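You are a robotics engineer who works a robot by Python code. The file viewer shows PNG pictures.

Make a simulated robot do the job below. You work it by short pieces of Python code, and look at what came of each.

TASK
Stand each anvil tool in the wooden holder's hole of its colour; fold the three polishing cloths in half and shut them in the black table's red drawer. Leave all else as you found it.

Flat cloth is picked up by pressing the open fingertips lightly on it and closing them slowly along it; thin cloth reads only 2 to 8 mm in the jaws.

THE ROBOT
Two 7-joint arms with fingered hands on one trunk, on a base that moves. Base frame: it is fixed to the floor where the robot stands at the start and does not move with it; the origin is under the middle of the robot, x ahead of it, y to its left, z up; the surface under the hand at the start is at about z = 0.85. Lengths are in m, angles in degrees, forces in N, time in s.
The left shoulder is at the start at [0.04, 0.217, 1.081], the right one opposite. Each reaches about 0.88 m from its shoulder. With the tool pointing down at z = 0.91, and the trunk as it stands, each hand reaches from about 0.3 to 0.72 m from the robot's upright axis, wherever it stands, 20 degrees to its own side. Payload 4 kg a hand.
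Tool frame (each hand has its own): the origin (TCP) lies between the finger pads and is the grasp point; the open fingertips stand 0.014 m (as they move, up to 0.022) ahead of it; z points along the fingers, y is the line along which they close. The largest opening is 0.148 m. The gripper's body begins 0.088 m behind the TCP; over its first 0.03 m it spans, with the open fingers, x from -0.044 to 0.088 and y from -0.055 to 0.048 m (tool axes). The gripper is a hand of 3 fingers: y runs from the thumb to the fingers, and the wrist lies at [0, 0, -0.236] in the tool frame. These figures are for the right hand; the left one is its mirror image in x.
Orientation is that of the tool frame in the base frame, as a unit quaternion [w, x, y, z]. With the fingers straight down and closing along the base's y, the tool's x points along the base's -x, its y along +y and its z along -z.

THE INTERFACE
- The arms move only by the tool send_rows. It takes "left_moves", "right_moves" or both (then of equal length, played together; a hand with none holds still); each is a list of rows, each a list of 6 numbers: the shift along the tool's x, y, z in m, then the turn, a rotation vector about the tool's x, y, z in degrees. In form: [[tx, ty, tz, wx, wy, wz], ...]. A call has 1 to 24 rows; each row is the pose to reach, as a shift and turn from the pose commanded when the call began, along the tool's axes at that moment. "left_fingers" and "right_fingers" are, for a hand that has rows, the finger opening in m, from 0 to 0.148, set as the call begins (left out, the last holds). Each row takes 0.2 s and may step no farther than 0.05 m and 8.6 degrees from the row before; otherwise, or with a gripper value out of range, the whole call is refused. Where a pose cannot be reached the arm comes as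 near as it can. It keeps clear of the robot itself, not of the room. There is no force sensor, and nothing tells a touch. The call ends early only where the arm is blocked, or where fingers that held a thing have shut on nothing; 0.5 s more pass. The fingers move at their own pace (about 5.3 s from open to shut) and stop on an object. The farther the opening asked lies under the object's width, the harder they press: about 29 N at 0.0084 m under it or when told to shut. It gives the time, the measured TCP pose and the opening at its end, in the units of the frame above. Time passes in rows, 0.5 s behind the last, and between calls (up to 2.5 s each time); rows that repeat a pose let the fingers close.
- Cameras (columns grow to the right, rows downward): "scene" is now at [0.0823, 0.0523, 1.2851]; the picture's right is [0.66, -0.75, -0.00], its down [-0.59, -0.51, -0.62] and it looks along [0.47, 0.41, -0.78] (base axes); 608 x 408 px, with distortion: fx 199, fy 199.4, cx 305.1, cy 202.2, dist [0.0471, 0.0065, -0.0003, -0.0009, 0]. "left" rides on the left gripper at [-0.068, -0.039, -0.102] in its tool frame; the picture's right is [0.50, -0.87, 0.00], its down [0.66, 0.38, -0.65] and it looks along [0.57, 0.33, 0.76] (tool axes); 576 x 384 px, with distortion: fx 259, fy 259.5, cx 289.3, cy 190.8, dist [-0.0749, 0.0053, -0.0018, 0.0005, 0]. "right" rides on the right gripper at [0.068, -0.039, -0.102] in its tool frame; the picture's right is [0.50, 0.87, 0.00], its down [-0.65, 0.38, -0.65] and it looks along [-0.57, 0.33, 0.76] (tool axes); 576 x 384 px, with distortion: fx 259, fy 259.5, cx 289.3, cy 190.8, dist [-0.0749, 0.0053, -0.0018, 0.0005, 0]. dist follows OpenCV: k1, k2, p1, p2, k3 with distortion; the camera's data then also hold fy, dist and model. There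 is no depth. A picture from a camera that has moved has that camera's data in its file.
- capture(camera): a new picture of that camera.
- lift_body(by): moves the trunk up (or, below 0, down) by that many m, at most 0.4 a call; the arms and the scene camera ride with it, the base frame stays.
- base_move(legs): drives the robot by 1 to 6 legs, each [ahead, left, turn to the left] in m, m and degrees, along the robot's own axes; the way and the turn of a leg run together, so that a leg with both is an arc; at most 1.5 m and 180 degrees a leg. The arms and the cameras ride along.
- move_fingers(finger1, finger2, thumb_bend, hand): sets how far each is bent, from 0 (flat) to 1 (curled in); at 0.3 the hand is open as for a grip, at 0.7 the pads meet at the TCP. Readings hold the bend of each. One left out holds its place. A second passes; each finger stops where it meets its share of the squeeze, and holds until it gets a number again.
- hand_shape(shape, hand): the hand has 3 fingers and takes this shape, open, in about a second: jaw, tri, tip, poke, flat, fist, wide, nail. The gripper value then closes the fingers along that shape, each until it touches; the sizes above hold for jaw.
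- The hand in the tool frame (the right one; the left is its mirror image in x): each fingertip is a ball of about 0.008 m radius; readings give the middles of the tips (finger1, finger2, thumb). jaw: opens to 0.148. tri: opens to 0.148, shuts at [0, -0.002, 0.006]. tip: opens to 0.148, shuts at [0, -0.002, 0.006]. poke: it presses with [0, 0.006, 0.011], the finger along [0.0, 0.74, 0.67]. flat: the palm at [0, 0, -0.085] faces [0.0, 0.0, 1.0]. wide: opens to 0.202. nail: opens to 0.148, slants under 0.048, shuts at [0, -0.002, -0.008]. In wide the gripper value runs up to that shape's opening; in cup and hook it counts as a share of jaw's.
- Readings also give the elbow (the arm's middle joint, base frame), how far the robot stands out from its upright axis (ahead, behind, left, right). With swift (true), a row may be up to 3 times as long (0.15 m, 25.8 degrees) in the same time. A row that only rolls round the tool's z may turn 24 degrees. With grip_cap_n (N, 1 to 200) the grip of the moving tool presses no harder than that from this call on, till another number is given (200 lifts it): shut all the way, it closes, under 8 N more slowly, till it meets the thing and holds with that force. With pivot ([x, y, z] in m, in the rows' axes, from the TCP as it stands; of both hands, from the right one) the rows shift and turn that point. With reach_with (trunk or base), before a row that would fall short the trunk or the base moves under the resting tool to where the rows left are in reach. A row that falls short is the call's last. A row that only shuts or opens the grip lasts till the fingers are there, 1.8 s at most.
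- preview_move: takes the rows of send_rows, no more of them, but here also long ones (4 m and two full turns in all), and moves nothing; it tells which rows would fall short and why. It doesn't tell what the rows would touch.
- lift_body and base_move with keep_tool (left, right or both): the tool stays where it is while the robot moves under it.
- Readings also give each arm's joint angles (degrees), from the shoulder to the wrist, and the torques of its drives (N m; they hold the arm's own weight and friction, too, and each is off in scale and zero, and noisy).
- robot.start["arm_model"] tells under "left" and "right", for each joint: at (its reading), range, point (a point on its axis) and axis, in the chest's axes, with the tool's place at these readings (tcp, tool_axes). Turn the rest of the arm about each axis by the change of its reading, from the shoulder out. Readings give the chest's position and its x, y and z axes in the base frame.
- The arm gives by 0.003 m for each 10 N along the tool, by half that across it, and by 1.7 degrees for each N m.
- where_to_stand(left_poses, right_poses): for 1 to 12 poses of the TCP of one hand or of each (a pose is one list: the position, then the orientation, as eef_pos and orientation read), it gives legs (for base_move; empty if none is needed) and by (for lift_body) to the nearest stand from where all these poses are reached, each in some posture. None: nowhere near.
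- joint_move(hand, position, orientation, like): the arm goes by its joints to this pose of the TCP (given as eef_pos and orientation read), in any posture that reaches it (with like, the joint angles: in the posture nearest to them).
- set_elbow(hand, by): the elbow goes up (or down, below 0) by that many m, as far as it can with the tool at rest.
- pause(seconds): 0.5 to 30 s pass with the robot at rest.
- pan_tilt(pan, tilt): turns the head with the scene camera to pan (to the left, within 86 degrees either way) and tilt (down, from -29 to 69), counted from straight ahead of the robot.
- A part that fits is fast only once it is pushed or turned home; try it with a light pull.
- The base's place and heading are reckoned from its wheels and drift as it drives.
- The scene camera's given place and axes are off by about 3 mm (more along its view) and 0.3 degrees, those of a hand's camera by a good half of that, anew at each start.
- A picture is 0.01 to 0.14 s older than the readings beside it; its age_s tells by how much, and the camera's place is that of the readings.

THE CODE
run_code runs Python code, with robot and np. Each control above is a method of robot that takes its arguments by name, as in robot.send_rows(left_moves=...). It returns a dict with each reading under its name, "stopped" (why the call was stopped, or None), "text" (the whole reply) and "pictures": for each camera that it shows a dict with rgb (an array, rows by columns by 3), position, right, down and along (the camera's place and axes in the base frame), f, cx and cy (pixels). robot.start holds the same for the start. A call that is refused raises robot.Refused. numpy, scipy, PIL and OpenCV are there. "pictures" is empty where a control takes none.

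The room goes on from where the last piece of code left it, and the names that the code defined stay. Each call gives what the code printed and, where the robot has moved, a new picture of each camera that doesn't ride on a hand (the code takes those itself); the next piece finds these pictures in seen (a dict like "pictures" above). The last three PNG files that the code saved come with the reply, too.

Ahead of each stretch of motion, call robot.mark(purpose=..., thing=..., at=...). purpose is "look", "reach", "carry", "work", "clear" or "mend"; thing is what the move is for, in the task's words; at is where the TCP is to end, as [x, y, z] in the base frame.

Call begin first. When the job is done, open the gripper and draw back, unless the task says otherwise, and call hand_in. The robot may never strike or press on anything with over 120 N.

Request:
begin()

```text
The code runs in /workdir/runs/start0.
t: 0.0
left_eef_pos: [0.4367, 0.478, 0.9596]
left_orientation: [-0.001, 0.0, 1.0, -0.001]
left_gripper_width: 0.148
left_shape: jaw
left_bend: [0.3, 0.3, 0.3]
left_fingertips: [[-0.0716, 0.0406, 0.0061], [0.0718, 0.0414, 0.0064], [0.001, -0.0824, 0.0066]]
left_joint angles: [-26.3, 125.4, 14.4, 94.5, -84.1, 87.0, -102.8]
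left_joint torques: [10.07, 13.71, 5.74, -5.04, 0.19, -0.2, -0.03]
left_elbow: [0.162, 0.51, 1.263]
right_eef_pos: [0.3817, 0.028, 0.9847]
right_orientation: [-0.002, 0.001, 1.0, 0.0]
right_gripper_width: 0.148
right_shape: jaw
right_bend: [0.3, 0.3, 0.3]
right_fingertips: [[0.0711, 0.0408, 0.0062], [-0.0715, 0.0409, 0.0058], [0.0004, -0.0817, 0.0061]]
right_joint angles: [104.1, 9.8, -79.6, 106.4, -114.4, 121.0, 147.7]
right_joint torques: [15.15, 0.91, 6.11, -2.68, 0.26, -0.12, 0.19]
right_elbow: [0.393, -0.249, 1.176]
trunk travel left (down, up): [-0.251, 0.255]
robot x, y, heading: [0.0017, -0.0005, -0.0]
stands out: [0.53, 0.28, 0.59, 0.31]
chest position: [0.0043, 0.0021, 1.0803]
chest axes: [[1.0, 0.0, -0.004], [0.0, 1.0, -0.0019], [0.004, 0.0019, 1.0]]
head pan, tilt: [41.0, 51.2]
at 0 s; pictures: scene
```

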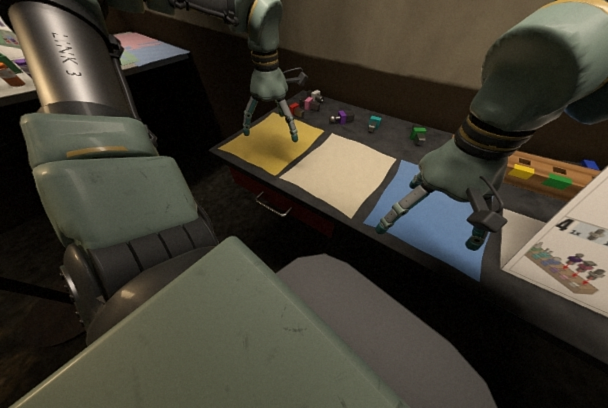

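```python
from PIL import Image
import json
print(robot.start.keys())
for k,v in robot.start.items():
    if k not in('pictures','text'): print(k, v)
def save(p,name,scale=2):
    im=Image.fromarray(p['rgb']); im=im.resize((im.width*scale,im.height*scale),Image.LANCZOS); im.save(name)
P={}
for c in ['scene','left','right']:
    r=robot.capture(camera=c)
    p=r['pictures'][c]; P[c]=p
    print({k:v for k,v in p.items() if k!='rgb'})
    save(p,c+'.png')
```

```text
dict_keys(['stopped', 'text', 't', 'left_eef_pos', 'left_orientation', 'left_gripper_width', 'left_shape', 'left_bend', 'left_fingertips', 'left_joint angles', 'left_joint torques', 'left_elbow', 'right_eef_pos', 'right_orientation', 'right_gripper_width', 'right_shape', 'right_bend', 'right_fingertips', 'right_joint angles', 'right_joint torques', 'right_elbow', 'trunk travel left (down, up)', 'robot x, y, heading', 'stands out', 'chest position', 'chest axes', 'head pan, tilt', 'pictures', 'arm_model'])
stopped None
t 0.0
left_eef_pos [0.4367, 0.478, 0.9596]
left_orientation [-0.001, 0.0, 1.0, -0.001]
left_gripper_width 0.148
left_shape jaw
left_bend [0.3, 0.3, 0.3]
left_fingertips [[-0.0716, 0.0406, 0.0061], [0.0718, 0.0414, 0.0064], [0.001, -0.0824, 0.0066]]
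left_joint angles [-26.3, 125.4, 14.4, 94.5, -84.1, 87.0, -102.8]
left_joint torques [10.07, 13.71, 5.74, -5.04, 0.19, -0.2, -0.03]
left_elbow [0.162, 0.51, 1.263]
right_eef_pos [0.3817, 0.028, 0.9847]
right_orientation [-0.002, 0.001, 1.0, 0.0]
right_gripper_width 0.148
right_shape jaw
right_bend [0.3, 0.3, 0.3]
right_fingertips [[0.0711, 0.0408, 0.0062], [-0.0715, 0.0409, 0.0058], [0.0004, -0.0817, 0.0061]]
right_joint angles [104.1, 9.8, -79.6, 106.4, -114.4, 121.0, 147.7]
right_joint torques [15.15, 0.91, 6.11, -2.68, 0.26, -0.12, 0.19]
right_elbow [0.393, -0.249, 1.176]
trunk travel left (down, up) [-0.251, 0.255]
robot x, y, heading [0.0017, -0.0005, -0.0]
stands out [0.53, 0.28, 0.59, 0.31]
chest position [0.0043, 0.0021, 1.0803]
chest axes [[1.0, 0.0, -0.004], [0.0, 1.0, -0.0019], [0.004, 0.0019, 1.0]]
head pan, tilt [41.0, 51.2]
arm_model {'left': {'at': [-26.26, 125.41, 14.42, 94.55, -84.08, 86.98, -102.82], 'range': [[-66.0, 170.0], [-23.0, 147.0], [-147.0, 147.0], [2.0, 144.0], [-164.0, 164.0], [-164.0, 164.0], [-172.0, 172.0]], 'point': [[0.0357, 0.1443, 0.0013], [0.0356, 0.2145, 0.0014], [0.0635, 0.3036, 0.0586], [0.1573, 0.5074, 0.1848], [0.2505, 0.513, 0.1747], [0.4273, 0.4737, 0.1211], [0.4277, 0.4739, 0.0661]], 'axis': [[0.0, -1.0, -0.0019], [0.8986, 0.0009, -0.4388], [-0.2542, -0.814, -0.5222], [-0.1226, 0.5627, -0.8175], [-0.9362, 0.2079, 0.2835], [-0.1954, 0.8434, 0.5005], [-0.007, -0.002, 1.0]], 'slides': [False, False, False, False, False, False, False], 'tcp': [0.429, 0.4742, -0.1146], 'tool_axes': [[-1.0, 0.0004, -0.007], [0.0003, 1.0, 0.002], [0.007, 0.002, -1.0]]}, 'right': {'at': [104.15, 9.78, -79.63, 106.44, -114.44, 121.03, 147.7], 'range': [[-66.0, 170.0], [-23.0, 147.0], [-147.0, 147.0], [2.0, 144.0], [-164.0, 164.0], [-164.0, 164.0], [-172.0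, 172.0]], 'point': [[0.0357, -0.1485, 0.0007], [0.0357, -0.2187, 0.0005], [0.1403, -0.2373, 0.0273], [0.3878, -0.2517, 0.0963], [0.4023, -0.1615, 0.1176], [0.3725, 0.0231, 0.144], [0.3728, 0.0234, 0.089]], 'axis': [[0.0, -1.0, -0.0019], [0.2483, 0.0019, -0.9687], [0.9546, -0.1703, 0.2443], [-0.2738, -0.1792, 0.9449], [-0.1578, 0.9775, 0.1397], [-0.7288, 0.4657, -0.502], [0.0051, 0.0042, -1.0]], 'slides': [False, False, False, False, False, False, False], 'tcp': [0.3737, 0.0241, -0.0917], 'tool_axes': [[-1.0, 0.0013, -0.0051], [0.0012, 1.0, 0.0042], [0.0051, 0.0042, -1.0]]}}
{'position': array([0.0823, 0.0523, 1.2851]), 'right': array([ 0.6565, -0.7543, -0.0012]), 'down': array([-0.5906, -0.513 , -0.6229]), 'along': array([ 0.4693,  0.4096, -0.7823]), 'f': 199.0, 'cx': 305.1, 'cy': 202.2, 'fy': 199.4, 'dist': array([ 0.0471,  0.0065, -0.0003, -0.0009,  0.    ]), 'model': 'radial', 'age_s': 0.032}
{'position': array([0.5054, 0.4399, 1.0616]), 'right': array([-0.5004, -0.8659,  0.0023]), 'down': array([-0.6539,  0.3797,  0.6545]), 'along': array([-0.5675,  0.326 , -0.7561]), 'f': 259.0, 'cx': 289.3, 'cy': 190.8, 'fy': 259.5, 'dist': array([-0.0749,  0.0053, -0.0018,  0.0005,  0.    ]), 'model': 'radial', 'age_s': 0.023}
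{'position': array([ 0.3137, -0.0118,  1.0881]), 'right': array([-0.4987,  0.8668,  0.0023]), 'down': array([0.6583, 0.377 , 0.6516]), 'along': array([ 0.5639,  0.3264, -0.7586]), 'f': 259.0, 'cx': 289.3, 'cy': 190.8, 'fy': 259.5, 'dist': array([-0.0749,  0.0053, -0.0018,  0.0005,  0.    ]), 'model': 'radial', 'age_s': 0.043}
at 0 s; pictures: scene.png, left.png, right.png
```

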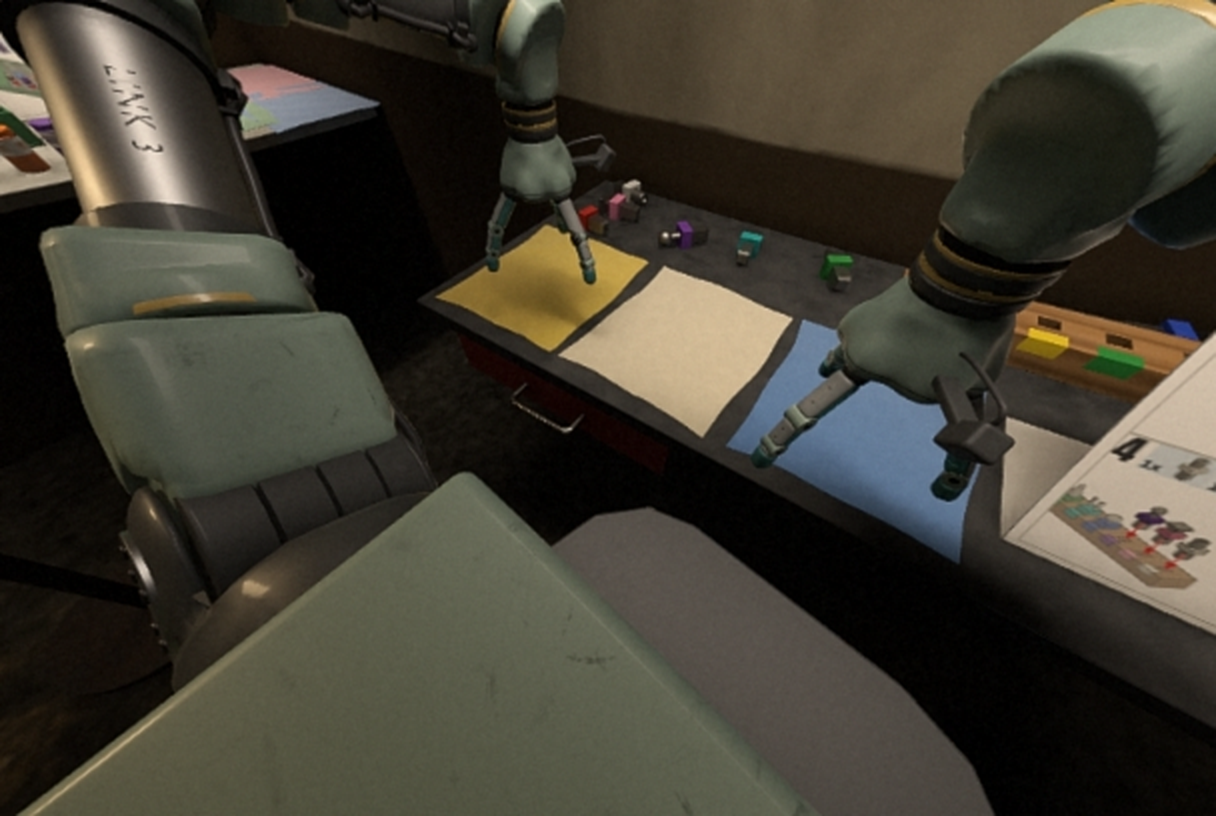

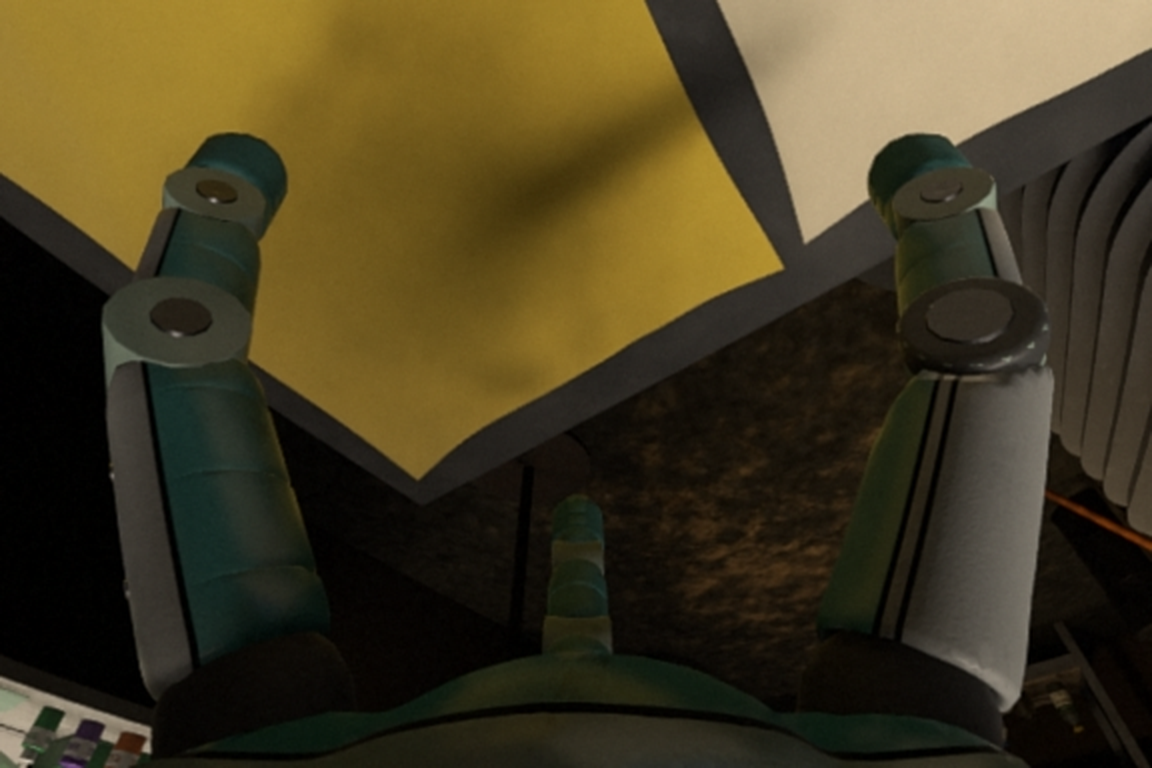

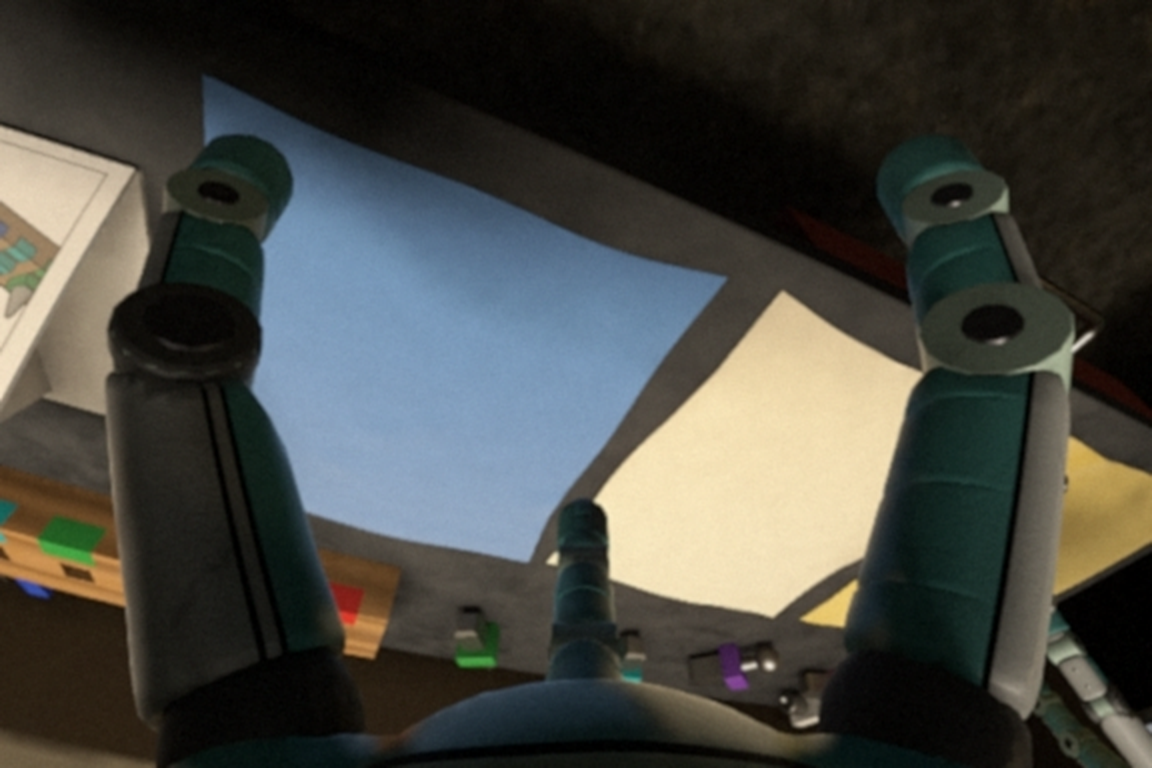

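```python
import cv2
from scipy.spatial.transform import Rotation as Rot
def Kof(p): return np.array([[p['f'],0,p['cx']],[0,p['fy'],p['cy']],[0,0,1.]])
def Rof(p): return np.array([p['right'],p['down'],p['along']],float)
def ray(p,u,v):
    x=cv2.undistortPointsIter(np.array([[[u,v]]],float),Kof(p),np.array(p['dist'],float),None,None,(3,100,1e-9))[0,0]
    d=Rof(p).T@np.array([x[0],x[1],1.]); return np.array(p['position'],float),d/np.linalg.norm(d)
def onz(p,u,v,z=0.85):
    o,d=ray(p,u,v); return o+d*(z-o[2])/d[2]
def proj(p,X):
    X=np.atleast_2d(np.array(X,float)); c=(X-np.array(p['position']))@Rof(p).T
    x=c[:,0]/c[:,2]; y=c[:,1]/c[:,2]; k1,k2,p1,p2,k3=p['dist']; r2=x*x+y*y
    g=1+k1*r2+k2*r2*r2+k3*r2**3
    xd=x*g+2*p1*x*y+p2*(r2+2*x*x); yd=y*g+p1*(r2+2*y*y)+2*p2*x*y
    uv=np.stack([p['f']*xd+p['cx'],p['fy']*yd+p['cy']],1); uv[(c[:,2]<=0.01)|(r2>6)]=-1000
    return uv
def tri(obs):
    A=np.zeros((3,3));b=np.zeros(3);rs=[]
    for p,u,v in obs:
        o,d=ray(p,u,v); M=np.eye(3)-np.outer(d,d); A+=M;b+=M@o; rs.append((o,M))
    X=np.linalg.solve(A,b); return X,[round(float(np.linalg.norm(M@(X-o))),4) for o,M in rs]
def ortho(p,x0,x1,y0,y1,z=0.85,res=0.001,name=None,grid=0.05,gain=1):
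    # picture up = +x, left = +y
    xs=np.arange(x1,x0,-res); ys=np.arange(y1,y0,-res)
    XX,YY=np.meshgrid(xs,ys,indexing='ij')
    uv=proj(p,np.stack([XX.ravel(),YY.ravel(),np.full(XX.size,z)],1)).astype(np.float32).reshape(len(xs),len(ys),2)
    im=cv2.remap(p['rgb'],uv[...,0],uv[...,1],cv2.INTER_CUBIC)
    if gain!=1: im=(255*(im/255.)**(1/gain)).astype(np.uint8)
    im=np.ascontiguousarray(im)
    if grid:
        ov=im.copy()
        for x in np.arange(np.ceil(x0/grid)*grid,x1,grid):
            r=int(round((x1-x)/res)); cv2.line(ov,(0,r),(im.shape[1],r),(0,255,255),1); cv2.putText(im,'%.2f'%x,(2,r-2),0,0.4,(255,255,255),1)
        for y in np.arange(np.ceil(y0/grid)*grid,y1,grid):
            c=int(round((y1-y)/res)); cv2.line(ov,(c,0),(c,im.shape[0]),(0,255,255),1); cv2.putText(im,'%.2f'%y,(c+2,12),0,0.4,(255,255,255),1)
        im=cv2.addWeighted(im,0.75,ov,0.25,0)
    if name: Image.fromarray(im).save(name)
    return im
def crop(p,u0,v0,u1,v1,name,s=6,gain=1,step=10):
    a=p['rgb'][v0:v1,u0:u1]
    if gain!=1: a=(255*(a/255.)**(1/gain)).astype(np.uint8)
    im=cv2.resize(a,None,fx=s,fy=s,interpolation=cv2.INTER_CUBIC)
    for u in range((u0//step+1)*step,u1,step):
        c=int((u-u0+.5)*s); cv2.line(im,(c,0),(c,6),(255,255,0),1); cv2.putText(im,str(u),(c-10,17),0,0.35,(255,255,0),1)
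    for v in range((v0//step+1)*step,v1,step):
        c=int((v-v0+.5)*s); cv2.line(im,(0,c),(6,c),(255,255,0),1); cv2.putText(im,str(v),(8,c+4),0,0.35,(255,255,0),1)
    if name: Image.fromarray(im).save(name)
    return im
def cap(c):
    return robot.capture(camera=c)['pictures'][c]
S0=P['scene']; L0=P['left']; R0=P['right']
robot.mark(purpose='look',thing='wooden holder',at=[0.3817,0.028,0.9847])
r=robot.pan_tilt(pan=-12,tilt=42)
print(r['text'])
S1=cap('scene'); save(S1,'s1.png')
ortho(S0,0.25,0.85,-0.3,0.8,name='o0.png')
```

```text
t: 1.6
left_eef_pos: [0.4365, 0.4777, 0.9599]
left_orientation: [-0.001, 0.0, 1.0, -0.002]
left_gripper_width: 0.148
left_shape: jaw
left_bend: [0.3, 0.3, 0.3]
left_fingertips: [[-0.0716, 0.0406, 0.0061], [0.0718, 0.0414, 0.0064], [0.001, -0.0824, 0.0066]]
left_joint angles: [-26.2, 125.4, 14.4, 94.5, -84.0, 87.1, -102.9]
left_joint torques: [9.88, 13.31, 5.79, -4.65, 0.17, -0.22, -0.02]
left_elbow: [0.162, 0.51, 1.264]
right_eef_pos: [0.3814, 0.0277, 0.9845]
right_orientation: [-0.002, 0.001, 1.0, 0.0]
right_gripper_width: 0.148
right_shape: jaw
right_bend: [0.3, 0.3, 0.3]
right_fingertips: [[0.0711, 0.0408, 0.0062], [-0.0715, 0.0409, 0.0058], [0.0004, -0.0817, 0.0061]]
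right_joint angles: [104.1, 9.8, -79.7, 106.5, -114.4, 121.1, 147.7]
right_joint torques: [15.26, 0.68, 6.3, -2.36, 0.38, -0.18, 0.25]
right_elbow: [0.393, -0.249, 1.175]
trunk travel left (down, up): [-0.251, 0.255]
robot x, y, heading: [0.0017, -0.0005, -0.0]
stands out: [0.53, 0.28, 0.59, 0.31]
chest position: [0.0044, 0.0021, 1.0803]
chest axes: [[1.0, 0.0, -0.0041], [0.0, 1.0, -0.0019], [0.0041, 0.0019, 1.0]]
head pan, tilt: [-11.9, 42.0]
at 2 s; pictures: scene, s1.png, o0.png
```

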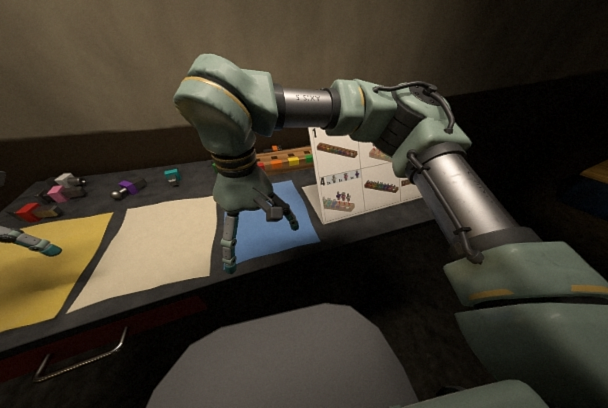

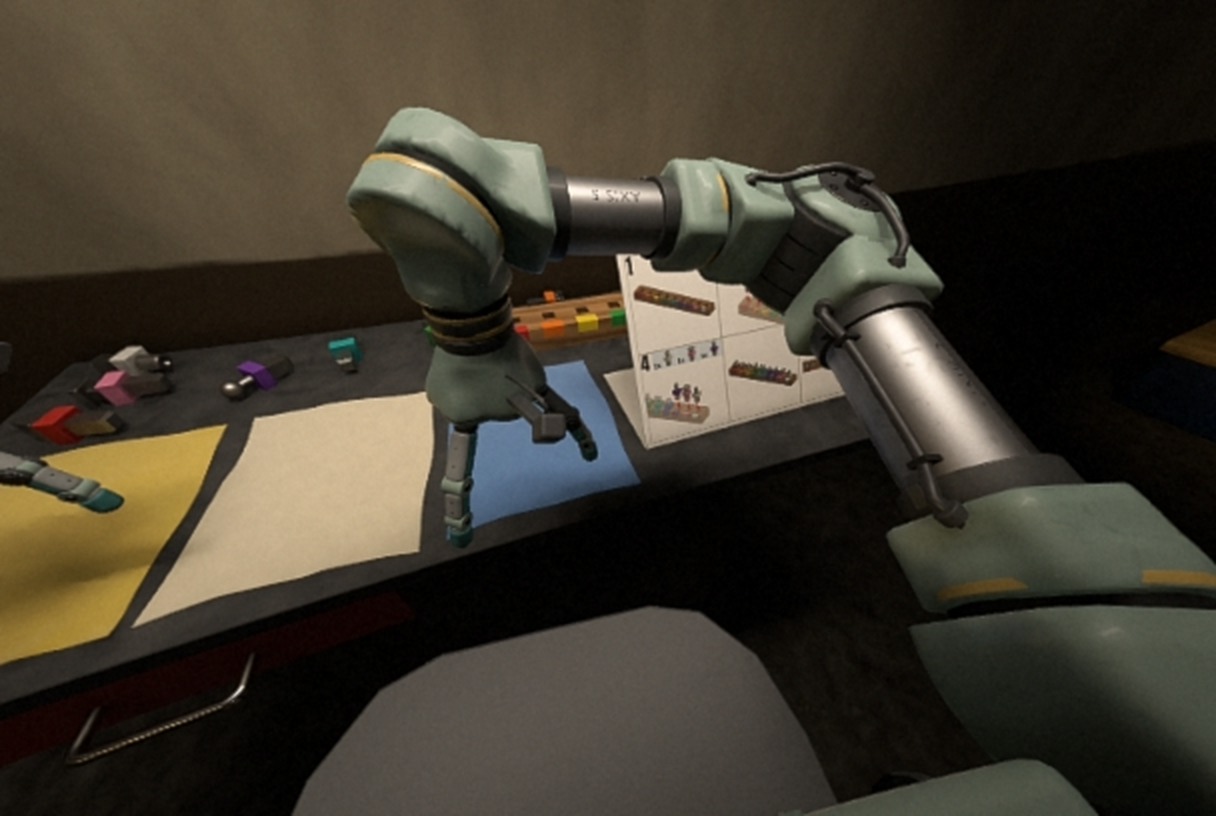

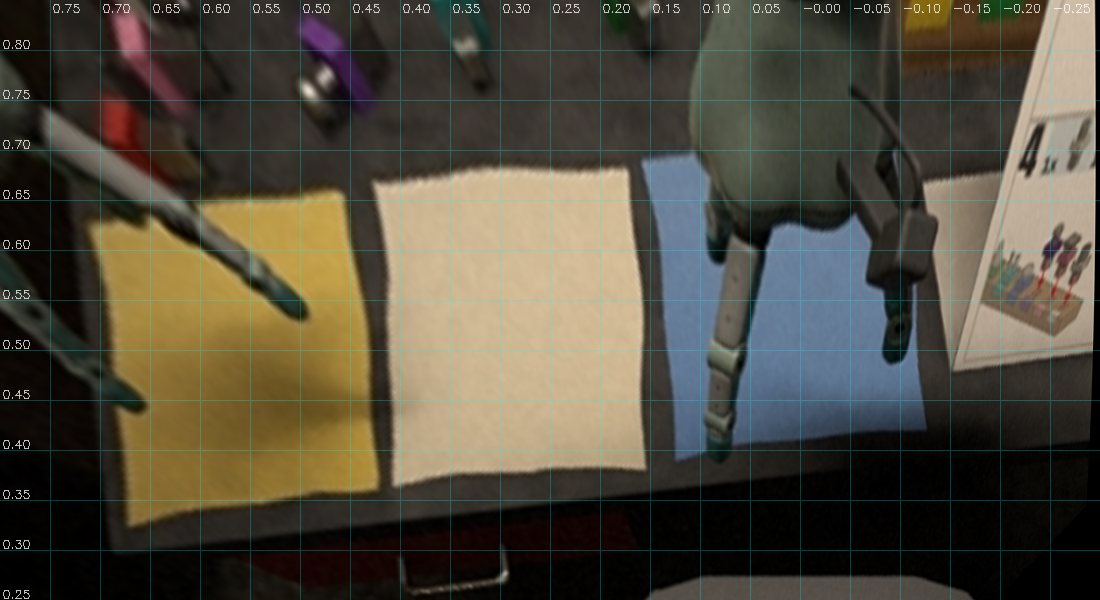

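```python
crop(S1,240,110,430,235,'a.png',s=7,gain=1.2)
crop(S1,0,150,200,240,'b.png',s=7,gain=1.4)
crop(S0,270,75,608,220,'c.png',s=4,gain=1.4)
```

```text
at 2 s; pictures: a.png, b.png, c.png
```

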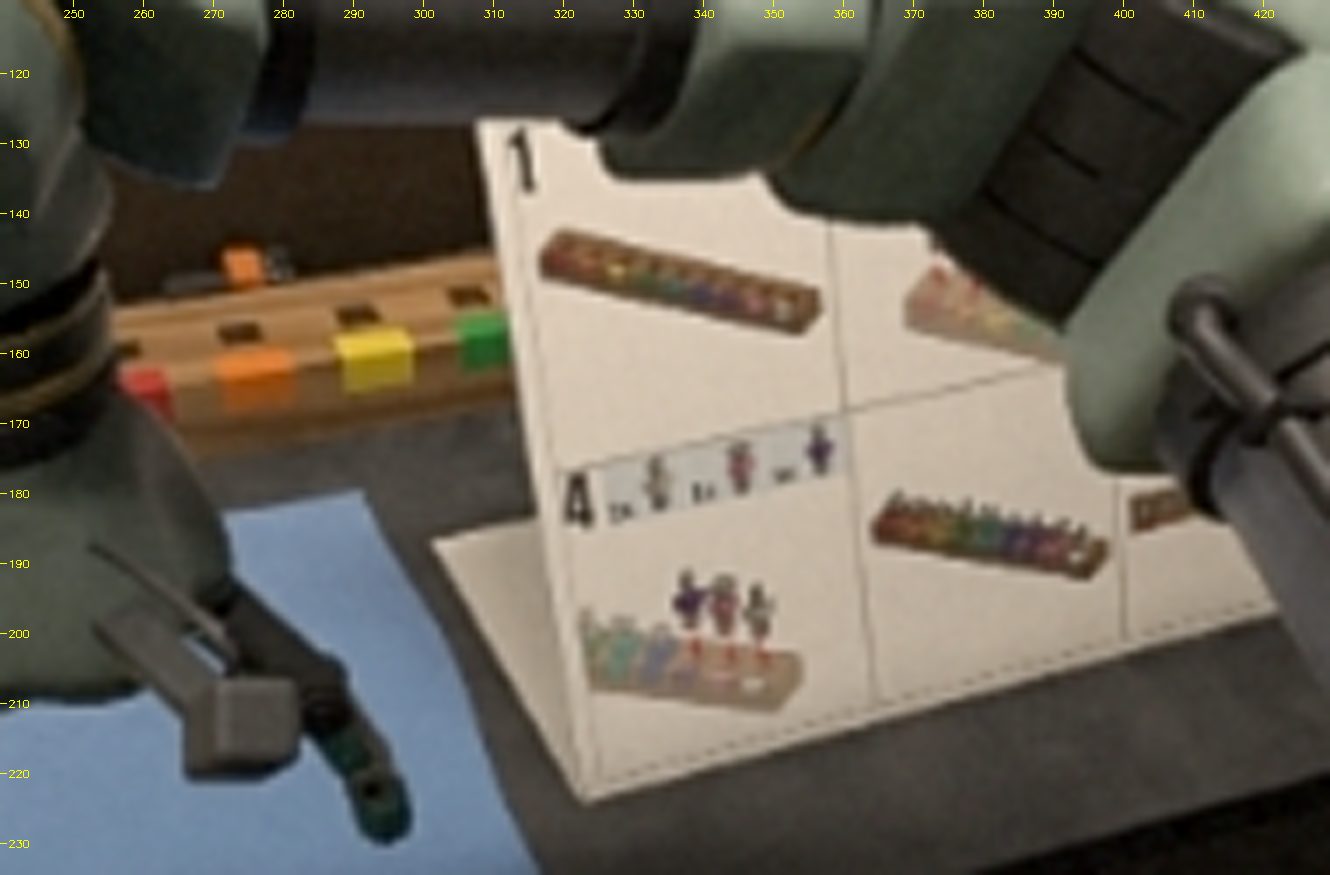

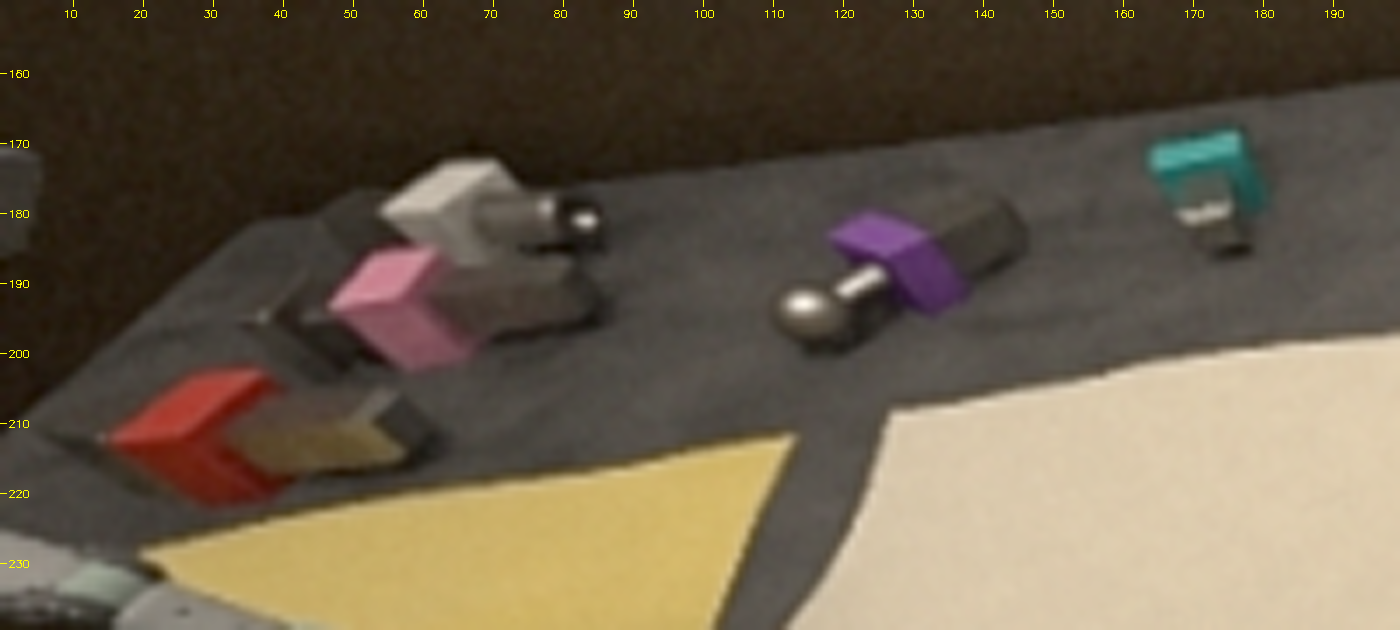

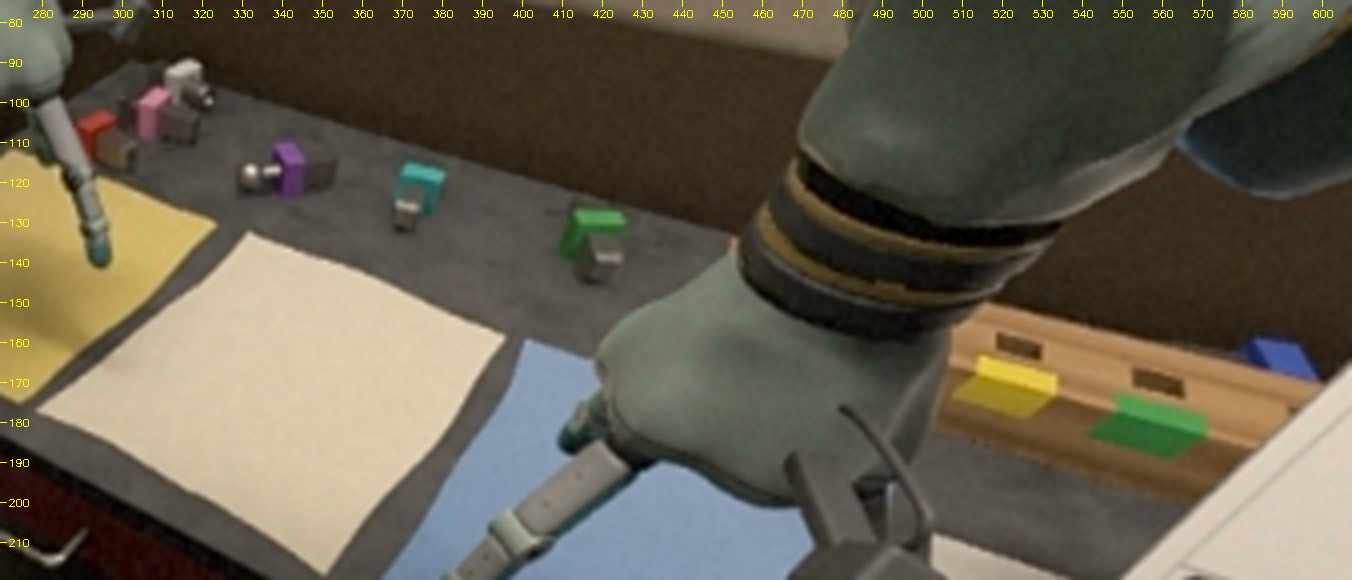

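```python
h=lambda U,V:((U-.5)/2,(V-.5)/2)
T={'yFL':[(L0,*h(418,479)),(S0,*h(438,296))],'yFR':[(L0,*h(784,268)),(S0,*h(549,351)),(S1,*h(108,637))],
'cFL':[(L0,*h(804,244)),(S0,*h(558,355)),(S1,*h(131,627))],'cFR':[(R0,*h(783,290)),(S0,*h(702,436)),(S1,*h(420,551))],
'cBL':[(R0,*h(775,617)),(S0,*h(664,267)),(S1,*h(254,418))],'bFR':[(R0,*h(203,74)),(S0,*h(959,563)),(S1,*h(639,483))],
'bFL':[(R0,*h(727,279)),(S0,*h(727,446))],'bBL':[(R0,*h(531,562)),(S0,*h(803,320))],
'greenhole':[(R0,*h(77,573)),(S0,559,170),(S1,306.3,151.7)],
'cardFL':[(R0,*h(137,167)),(S0,*h(1001,539)),(S1,323,224)],
'cardBL':[(R0,*h(48,397)),(S1,301.2,186.7)]}
for k,o in T.items(): print(k,*tri(o))
for n,uv in dict(cardTL=(307.5,126.3)).items(): print(ray(S1,*uv))
ortho(S1,0.25,1.15,-0.9,0.8,res=0.0013,name='o1.png',grid=0.1,gain=1.4)
ortho(S0,0.25,1.15,-0.5,0.8,res=0.001,name='o0.png',grid=0.1,gain=1.4)
im=(255*(S1['rgb']/255.)**(1/2.5)).astype(np.uint8); Image.fromarray(im).resize((1216,816),Image.LANCZOS).save('br.png')
```

```text
yFL [0.32715994 0.66432626 0.85163108] [0.0015, 0.0015]
yFR [0.36021184 0.41766277 0.85474542] [0.0029, 0.0027, 0.0011]
cFL [0.36595161 0.4055241  0.85175766] [0.0022, 0.0025, 0.0023]
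cFR [0.38259123 0.1539205  0.85097177] [0.0023, 0.0014, 0.0025]
cBL [0.66604933 0.42495705 0.85198771] [0.0001, 0.0031, 0.0031]
bFR [ 0.41289437 -0.12058435  0.86647356] [0.0025, 0.0031, 0.0022]
bFL [0.3915122  0.12309297 0.84865334] [0.0, 0.0]
bBL [0.68944526 0.15719842 0.85002479] [0.0012, 0.0012]
greenhole [ 0.82021502 -0.17355103  0.90566337] [0.0035, 0.0023, 0.0042]
cardFL [ 0.46669796 -0.144834    0.86725233] [0.0011, 0.0034, 0.0029]
cardBL [ 0.45887852 -0.08509771  1.00735146] [0.0113, 0.0113]
(array([ 0.1071, -0.0147,  1.298 ]), array([ 0.90802965, -0.20391508, -0.36592458]))
at 2 s; pictures: o1.png, o0.png, br.png
```

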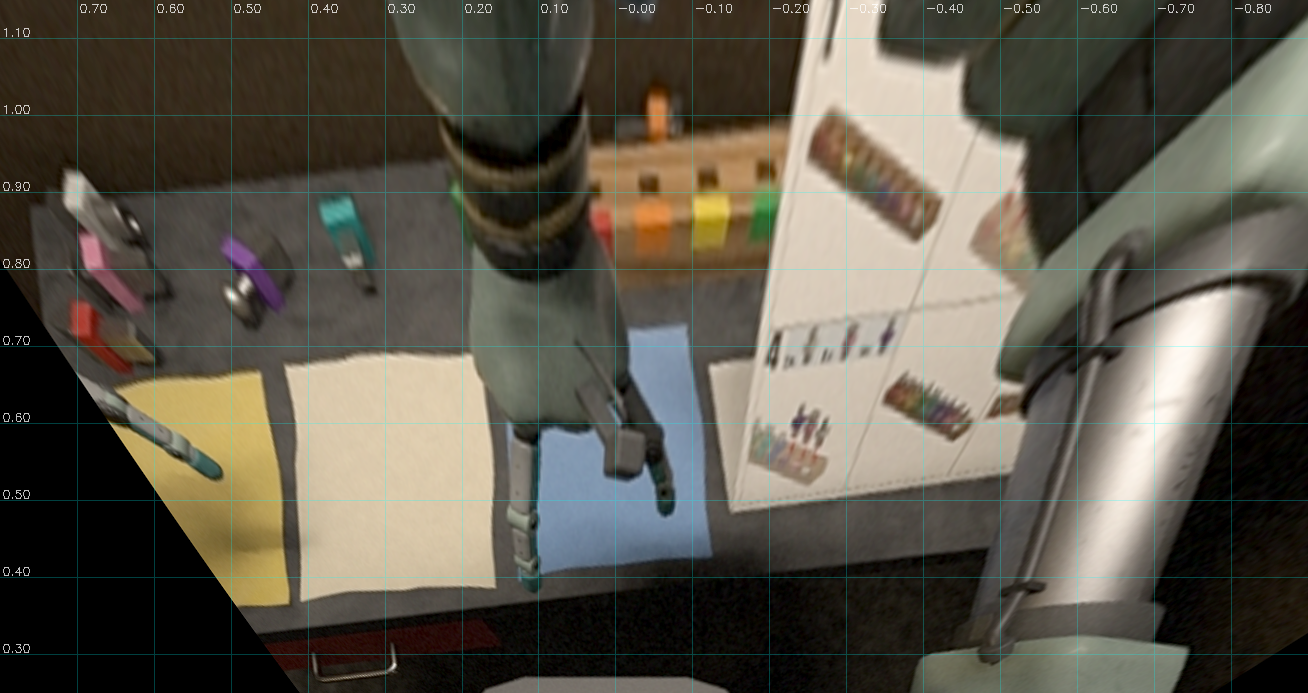

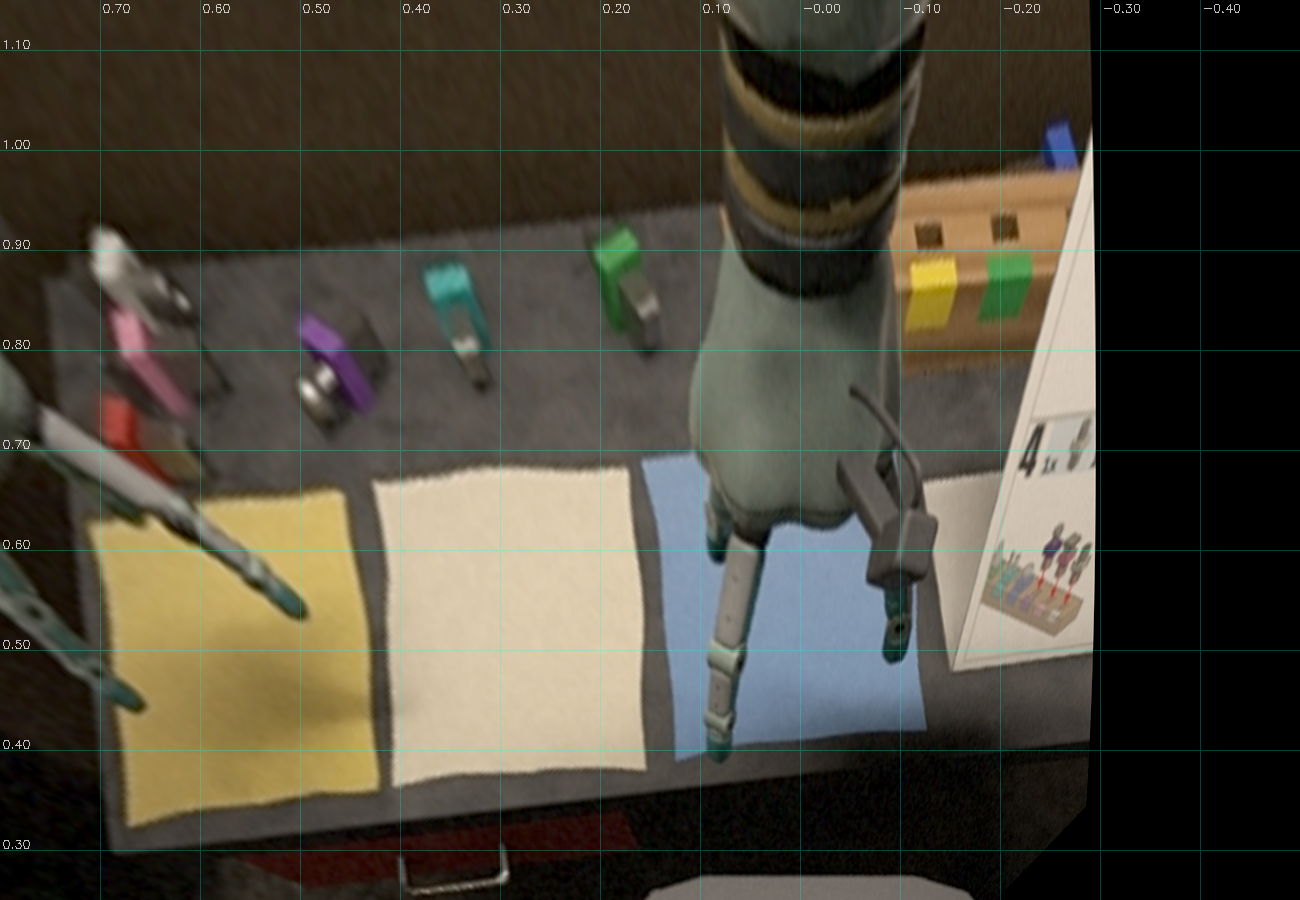

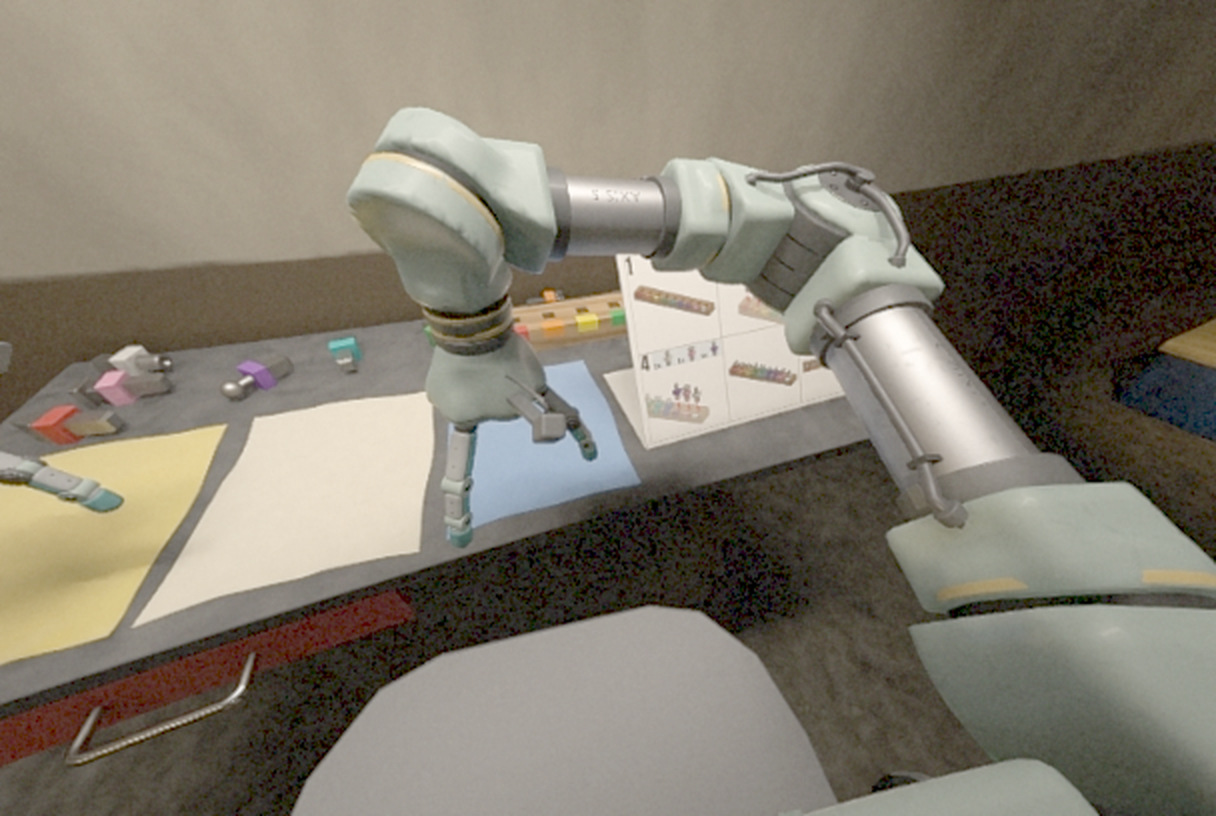

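```python
for k,o in {'g1':[(S0,*h(650,508)),(S1,*h(440,658))],'g2':[(S0,*h(597,514)),(S1,*h(380,690))],'g3':[(S0,*h(905,690)),(S1,*h(651,606))],
 'hL':[(S0,*h(513,402)),(S1,*h(70,762))],'hR':[(S0,*h(566,432)),(S1,*h(238,698))],'hRb':[(S0,*h(582,416)),(S1,*h(251,655))]}.items(): print(k,*tri(o))
crop(L0,380,0,576,384,'a.png',s=3,gain=2.2,step=20)
crop(S0,210,150,520,408,'b.png',s=4,gain=2.2,step=20)
crop(R0,300,0,576,260,'c.png',s=4,gain=2.2,step=20)
```

```text
g1 [0.37548602 0.20823517 0.555379  ] [0.0023, 0.0023]
g2 [0.26609656 0.21499167 0.74626793] [0.022, 0.022]
g3 [ 0.22907932 -0.07611297  0.95538286] [0.002, 0.002]
hL [0.27994267 0.42534981 0.8032687 ] [0.0037, 0.0037]
hR [0.31375516 0.34995667 0.75318502] [0.002, 0.002]
hRb [0.34629663 0.34339906 0.77081197] [0.003, 0.003]
at 2 s; pictures: a.png, b.png, c.png
```

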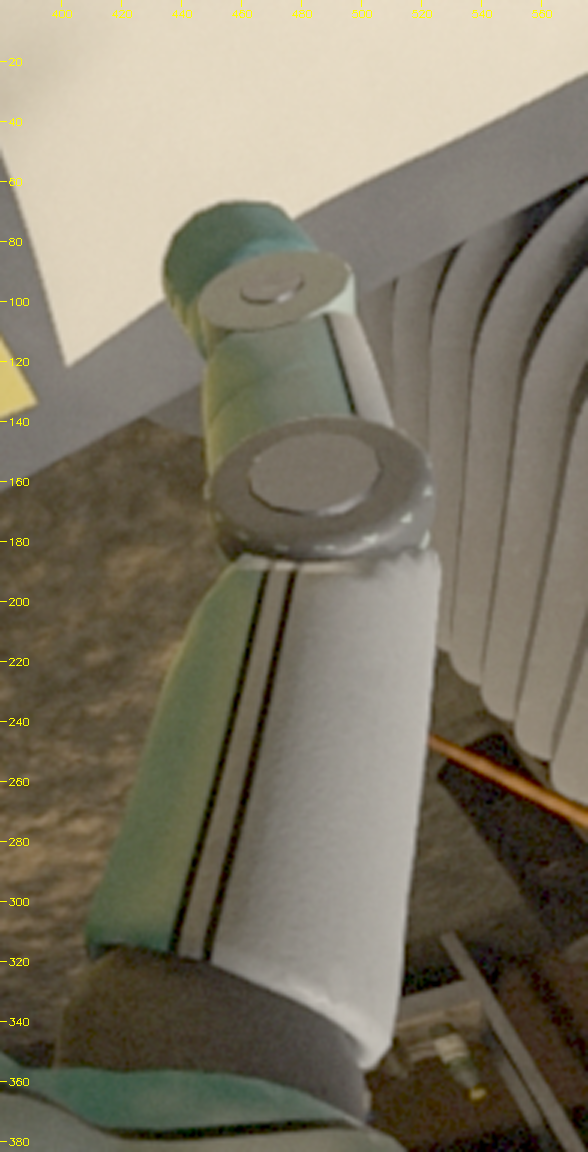

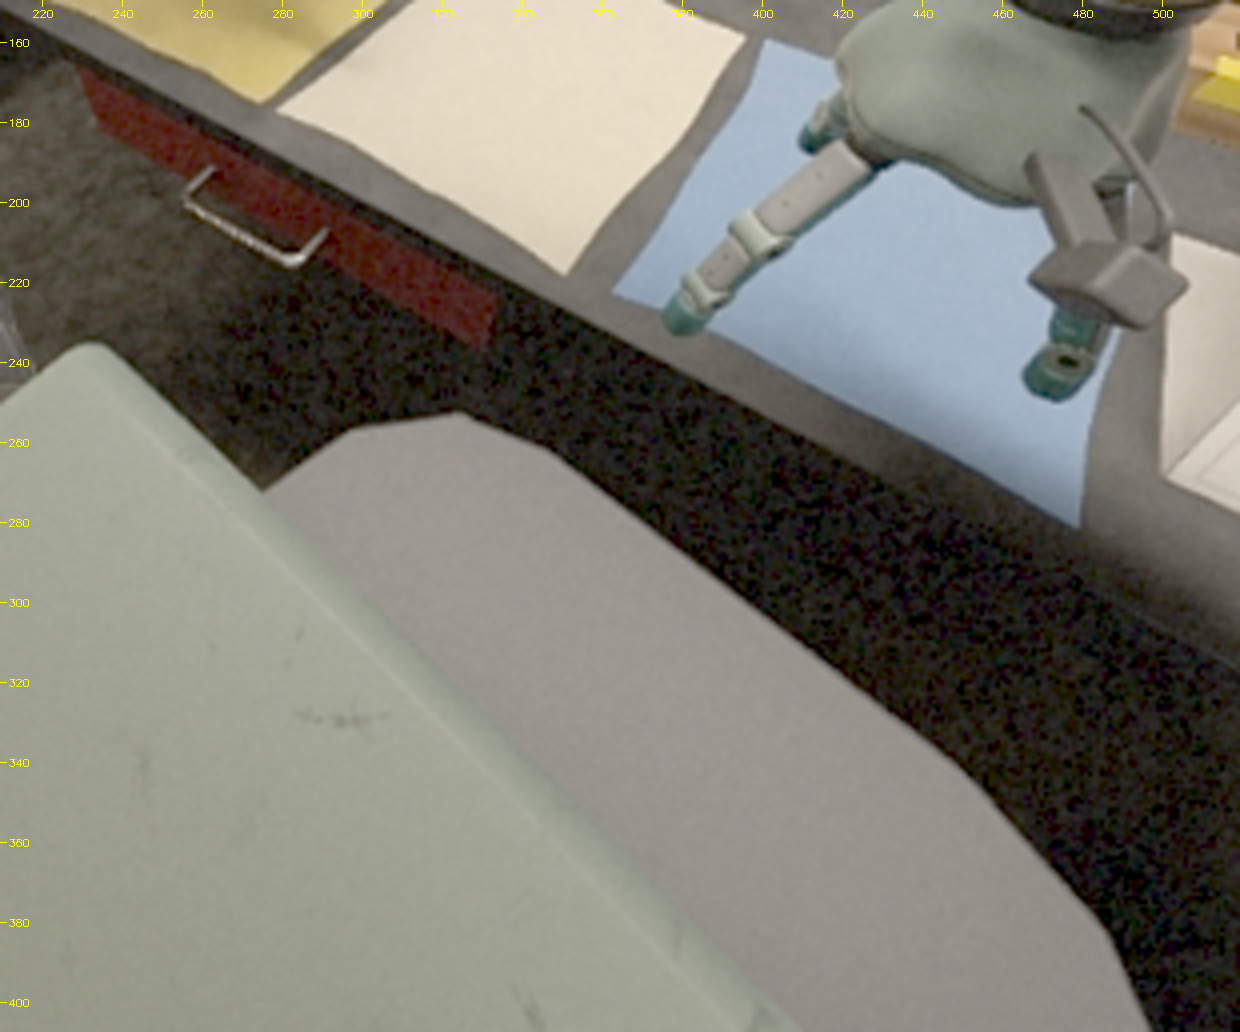

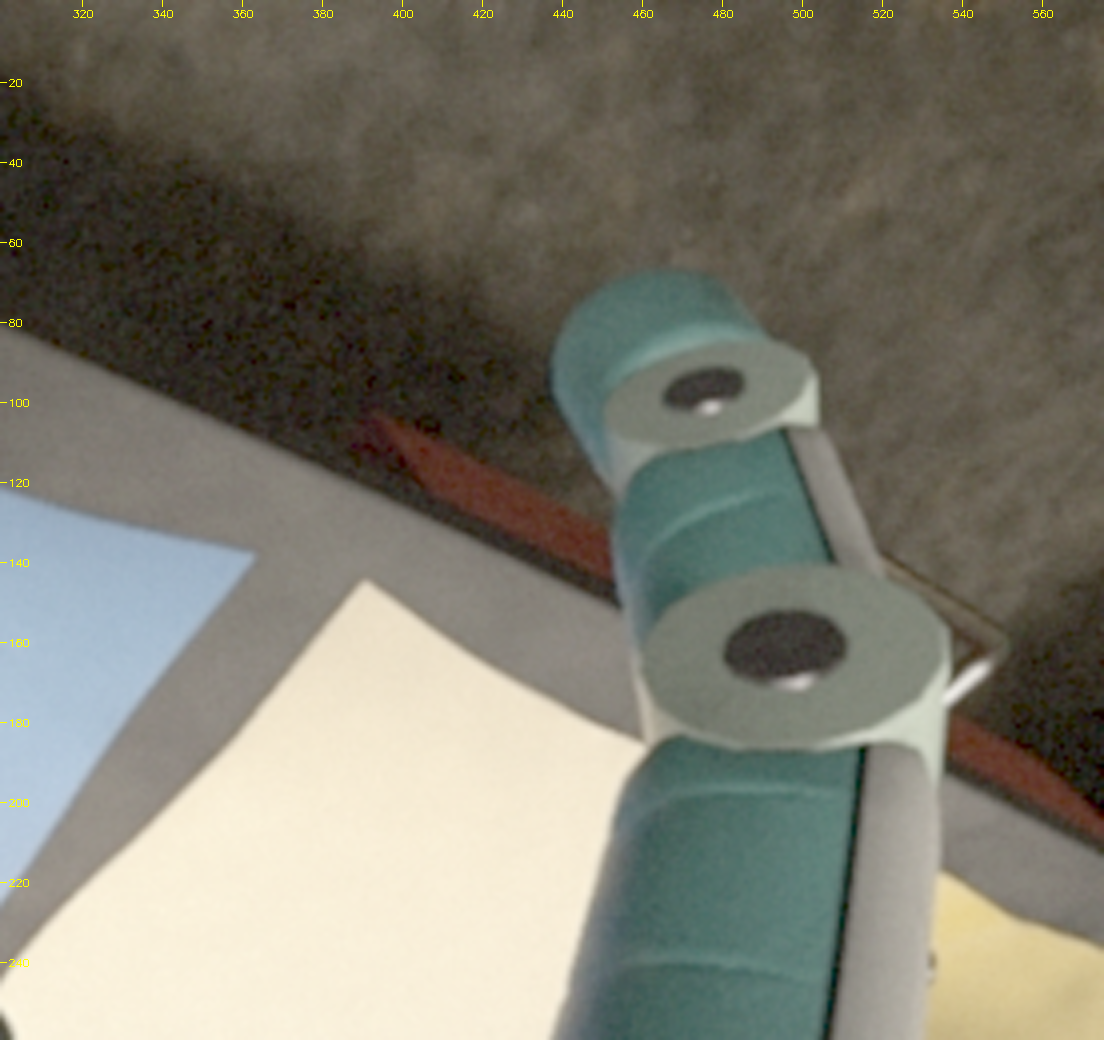

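```python
robot.mark(purpose='look',thing='wooden holder and anvil tools behind the card',at=[0.381,0.028,1.225])
r=robot.lift_body(by=0.24)
print(r['text'])
S2=cap('scene'); R2=cap('right'); L2=cap('left')
save(S2,'a.png'); save(R2,'b.png'); save(L2,'c.png')
```

```text
t: 5.3
left_eef_pos: [0.4372, 0.478, 1.1979]
left_orientation: [-0.001, 0.0, 1.0, -0.002]
left_gripper_width: 0.148
left_shape: jaw
left_bend: [0.3, 0.3, 0.3]
left_fingertips: [[-0.0716, 0.0406, 0.0061], [0.0718, 0.0414, 0.0064], [0.001, -0.0824, 0.0066]]
left_joint angles: [-26.2, 125.3, 14.4, 94.8, -84.1, 86.8, -102.7]
left_joint torques: [10.43, 14.01, 5.53, -5.08, 0.23, -0.11, -0.05]
left_elbow: [0.162, 0.51, 1.503]
right_eef_pos: [0.3821, 0.028, 1.2236]
right_orientation: [-0.002, 0.001, 1.0, -0.001]
right_gripper_width: 0.148
right_shape: jaw
right_bend: [0.3, 0.3, 0.3]
right_fingertips: [[0.0711, 0.0408, 0.0062], [-0.0715, 0.0409, 0.0058], [0.0004, -0.0817, 0.0061]]
right_joint angles: [104.1, 9.8, -79.7, 106.6, -114.3, 120.9, 147.9]
right_joint torques: [14.84, 1.39, 6.59, -2.64, 0.39, -0.06, 0.19]
right_elbow: [0.393, -0.25, 1.415]
trunk travel left (down, up): [-0.491, 0.015]
robot x, y, heading: [0.0017, -0.0005, -0.0]
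stands out: [0.53, 0.28, 0.59, 0.31]
chest position: [0.0056, 0.0026, 1.3198]
chest axes: [[1.0, 0.0, -0.0042], [0.0, 1.0, -0.002], [0.0042, 0.002, 1.0]]
head pan, tilt: [-11.9, 42.0]
at 5 s; pictures: scene, a.png, b.png, c.png
```

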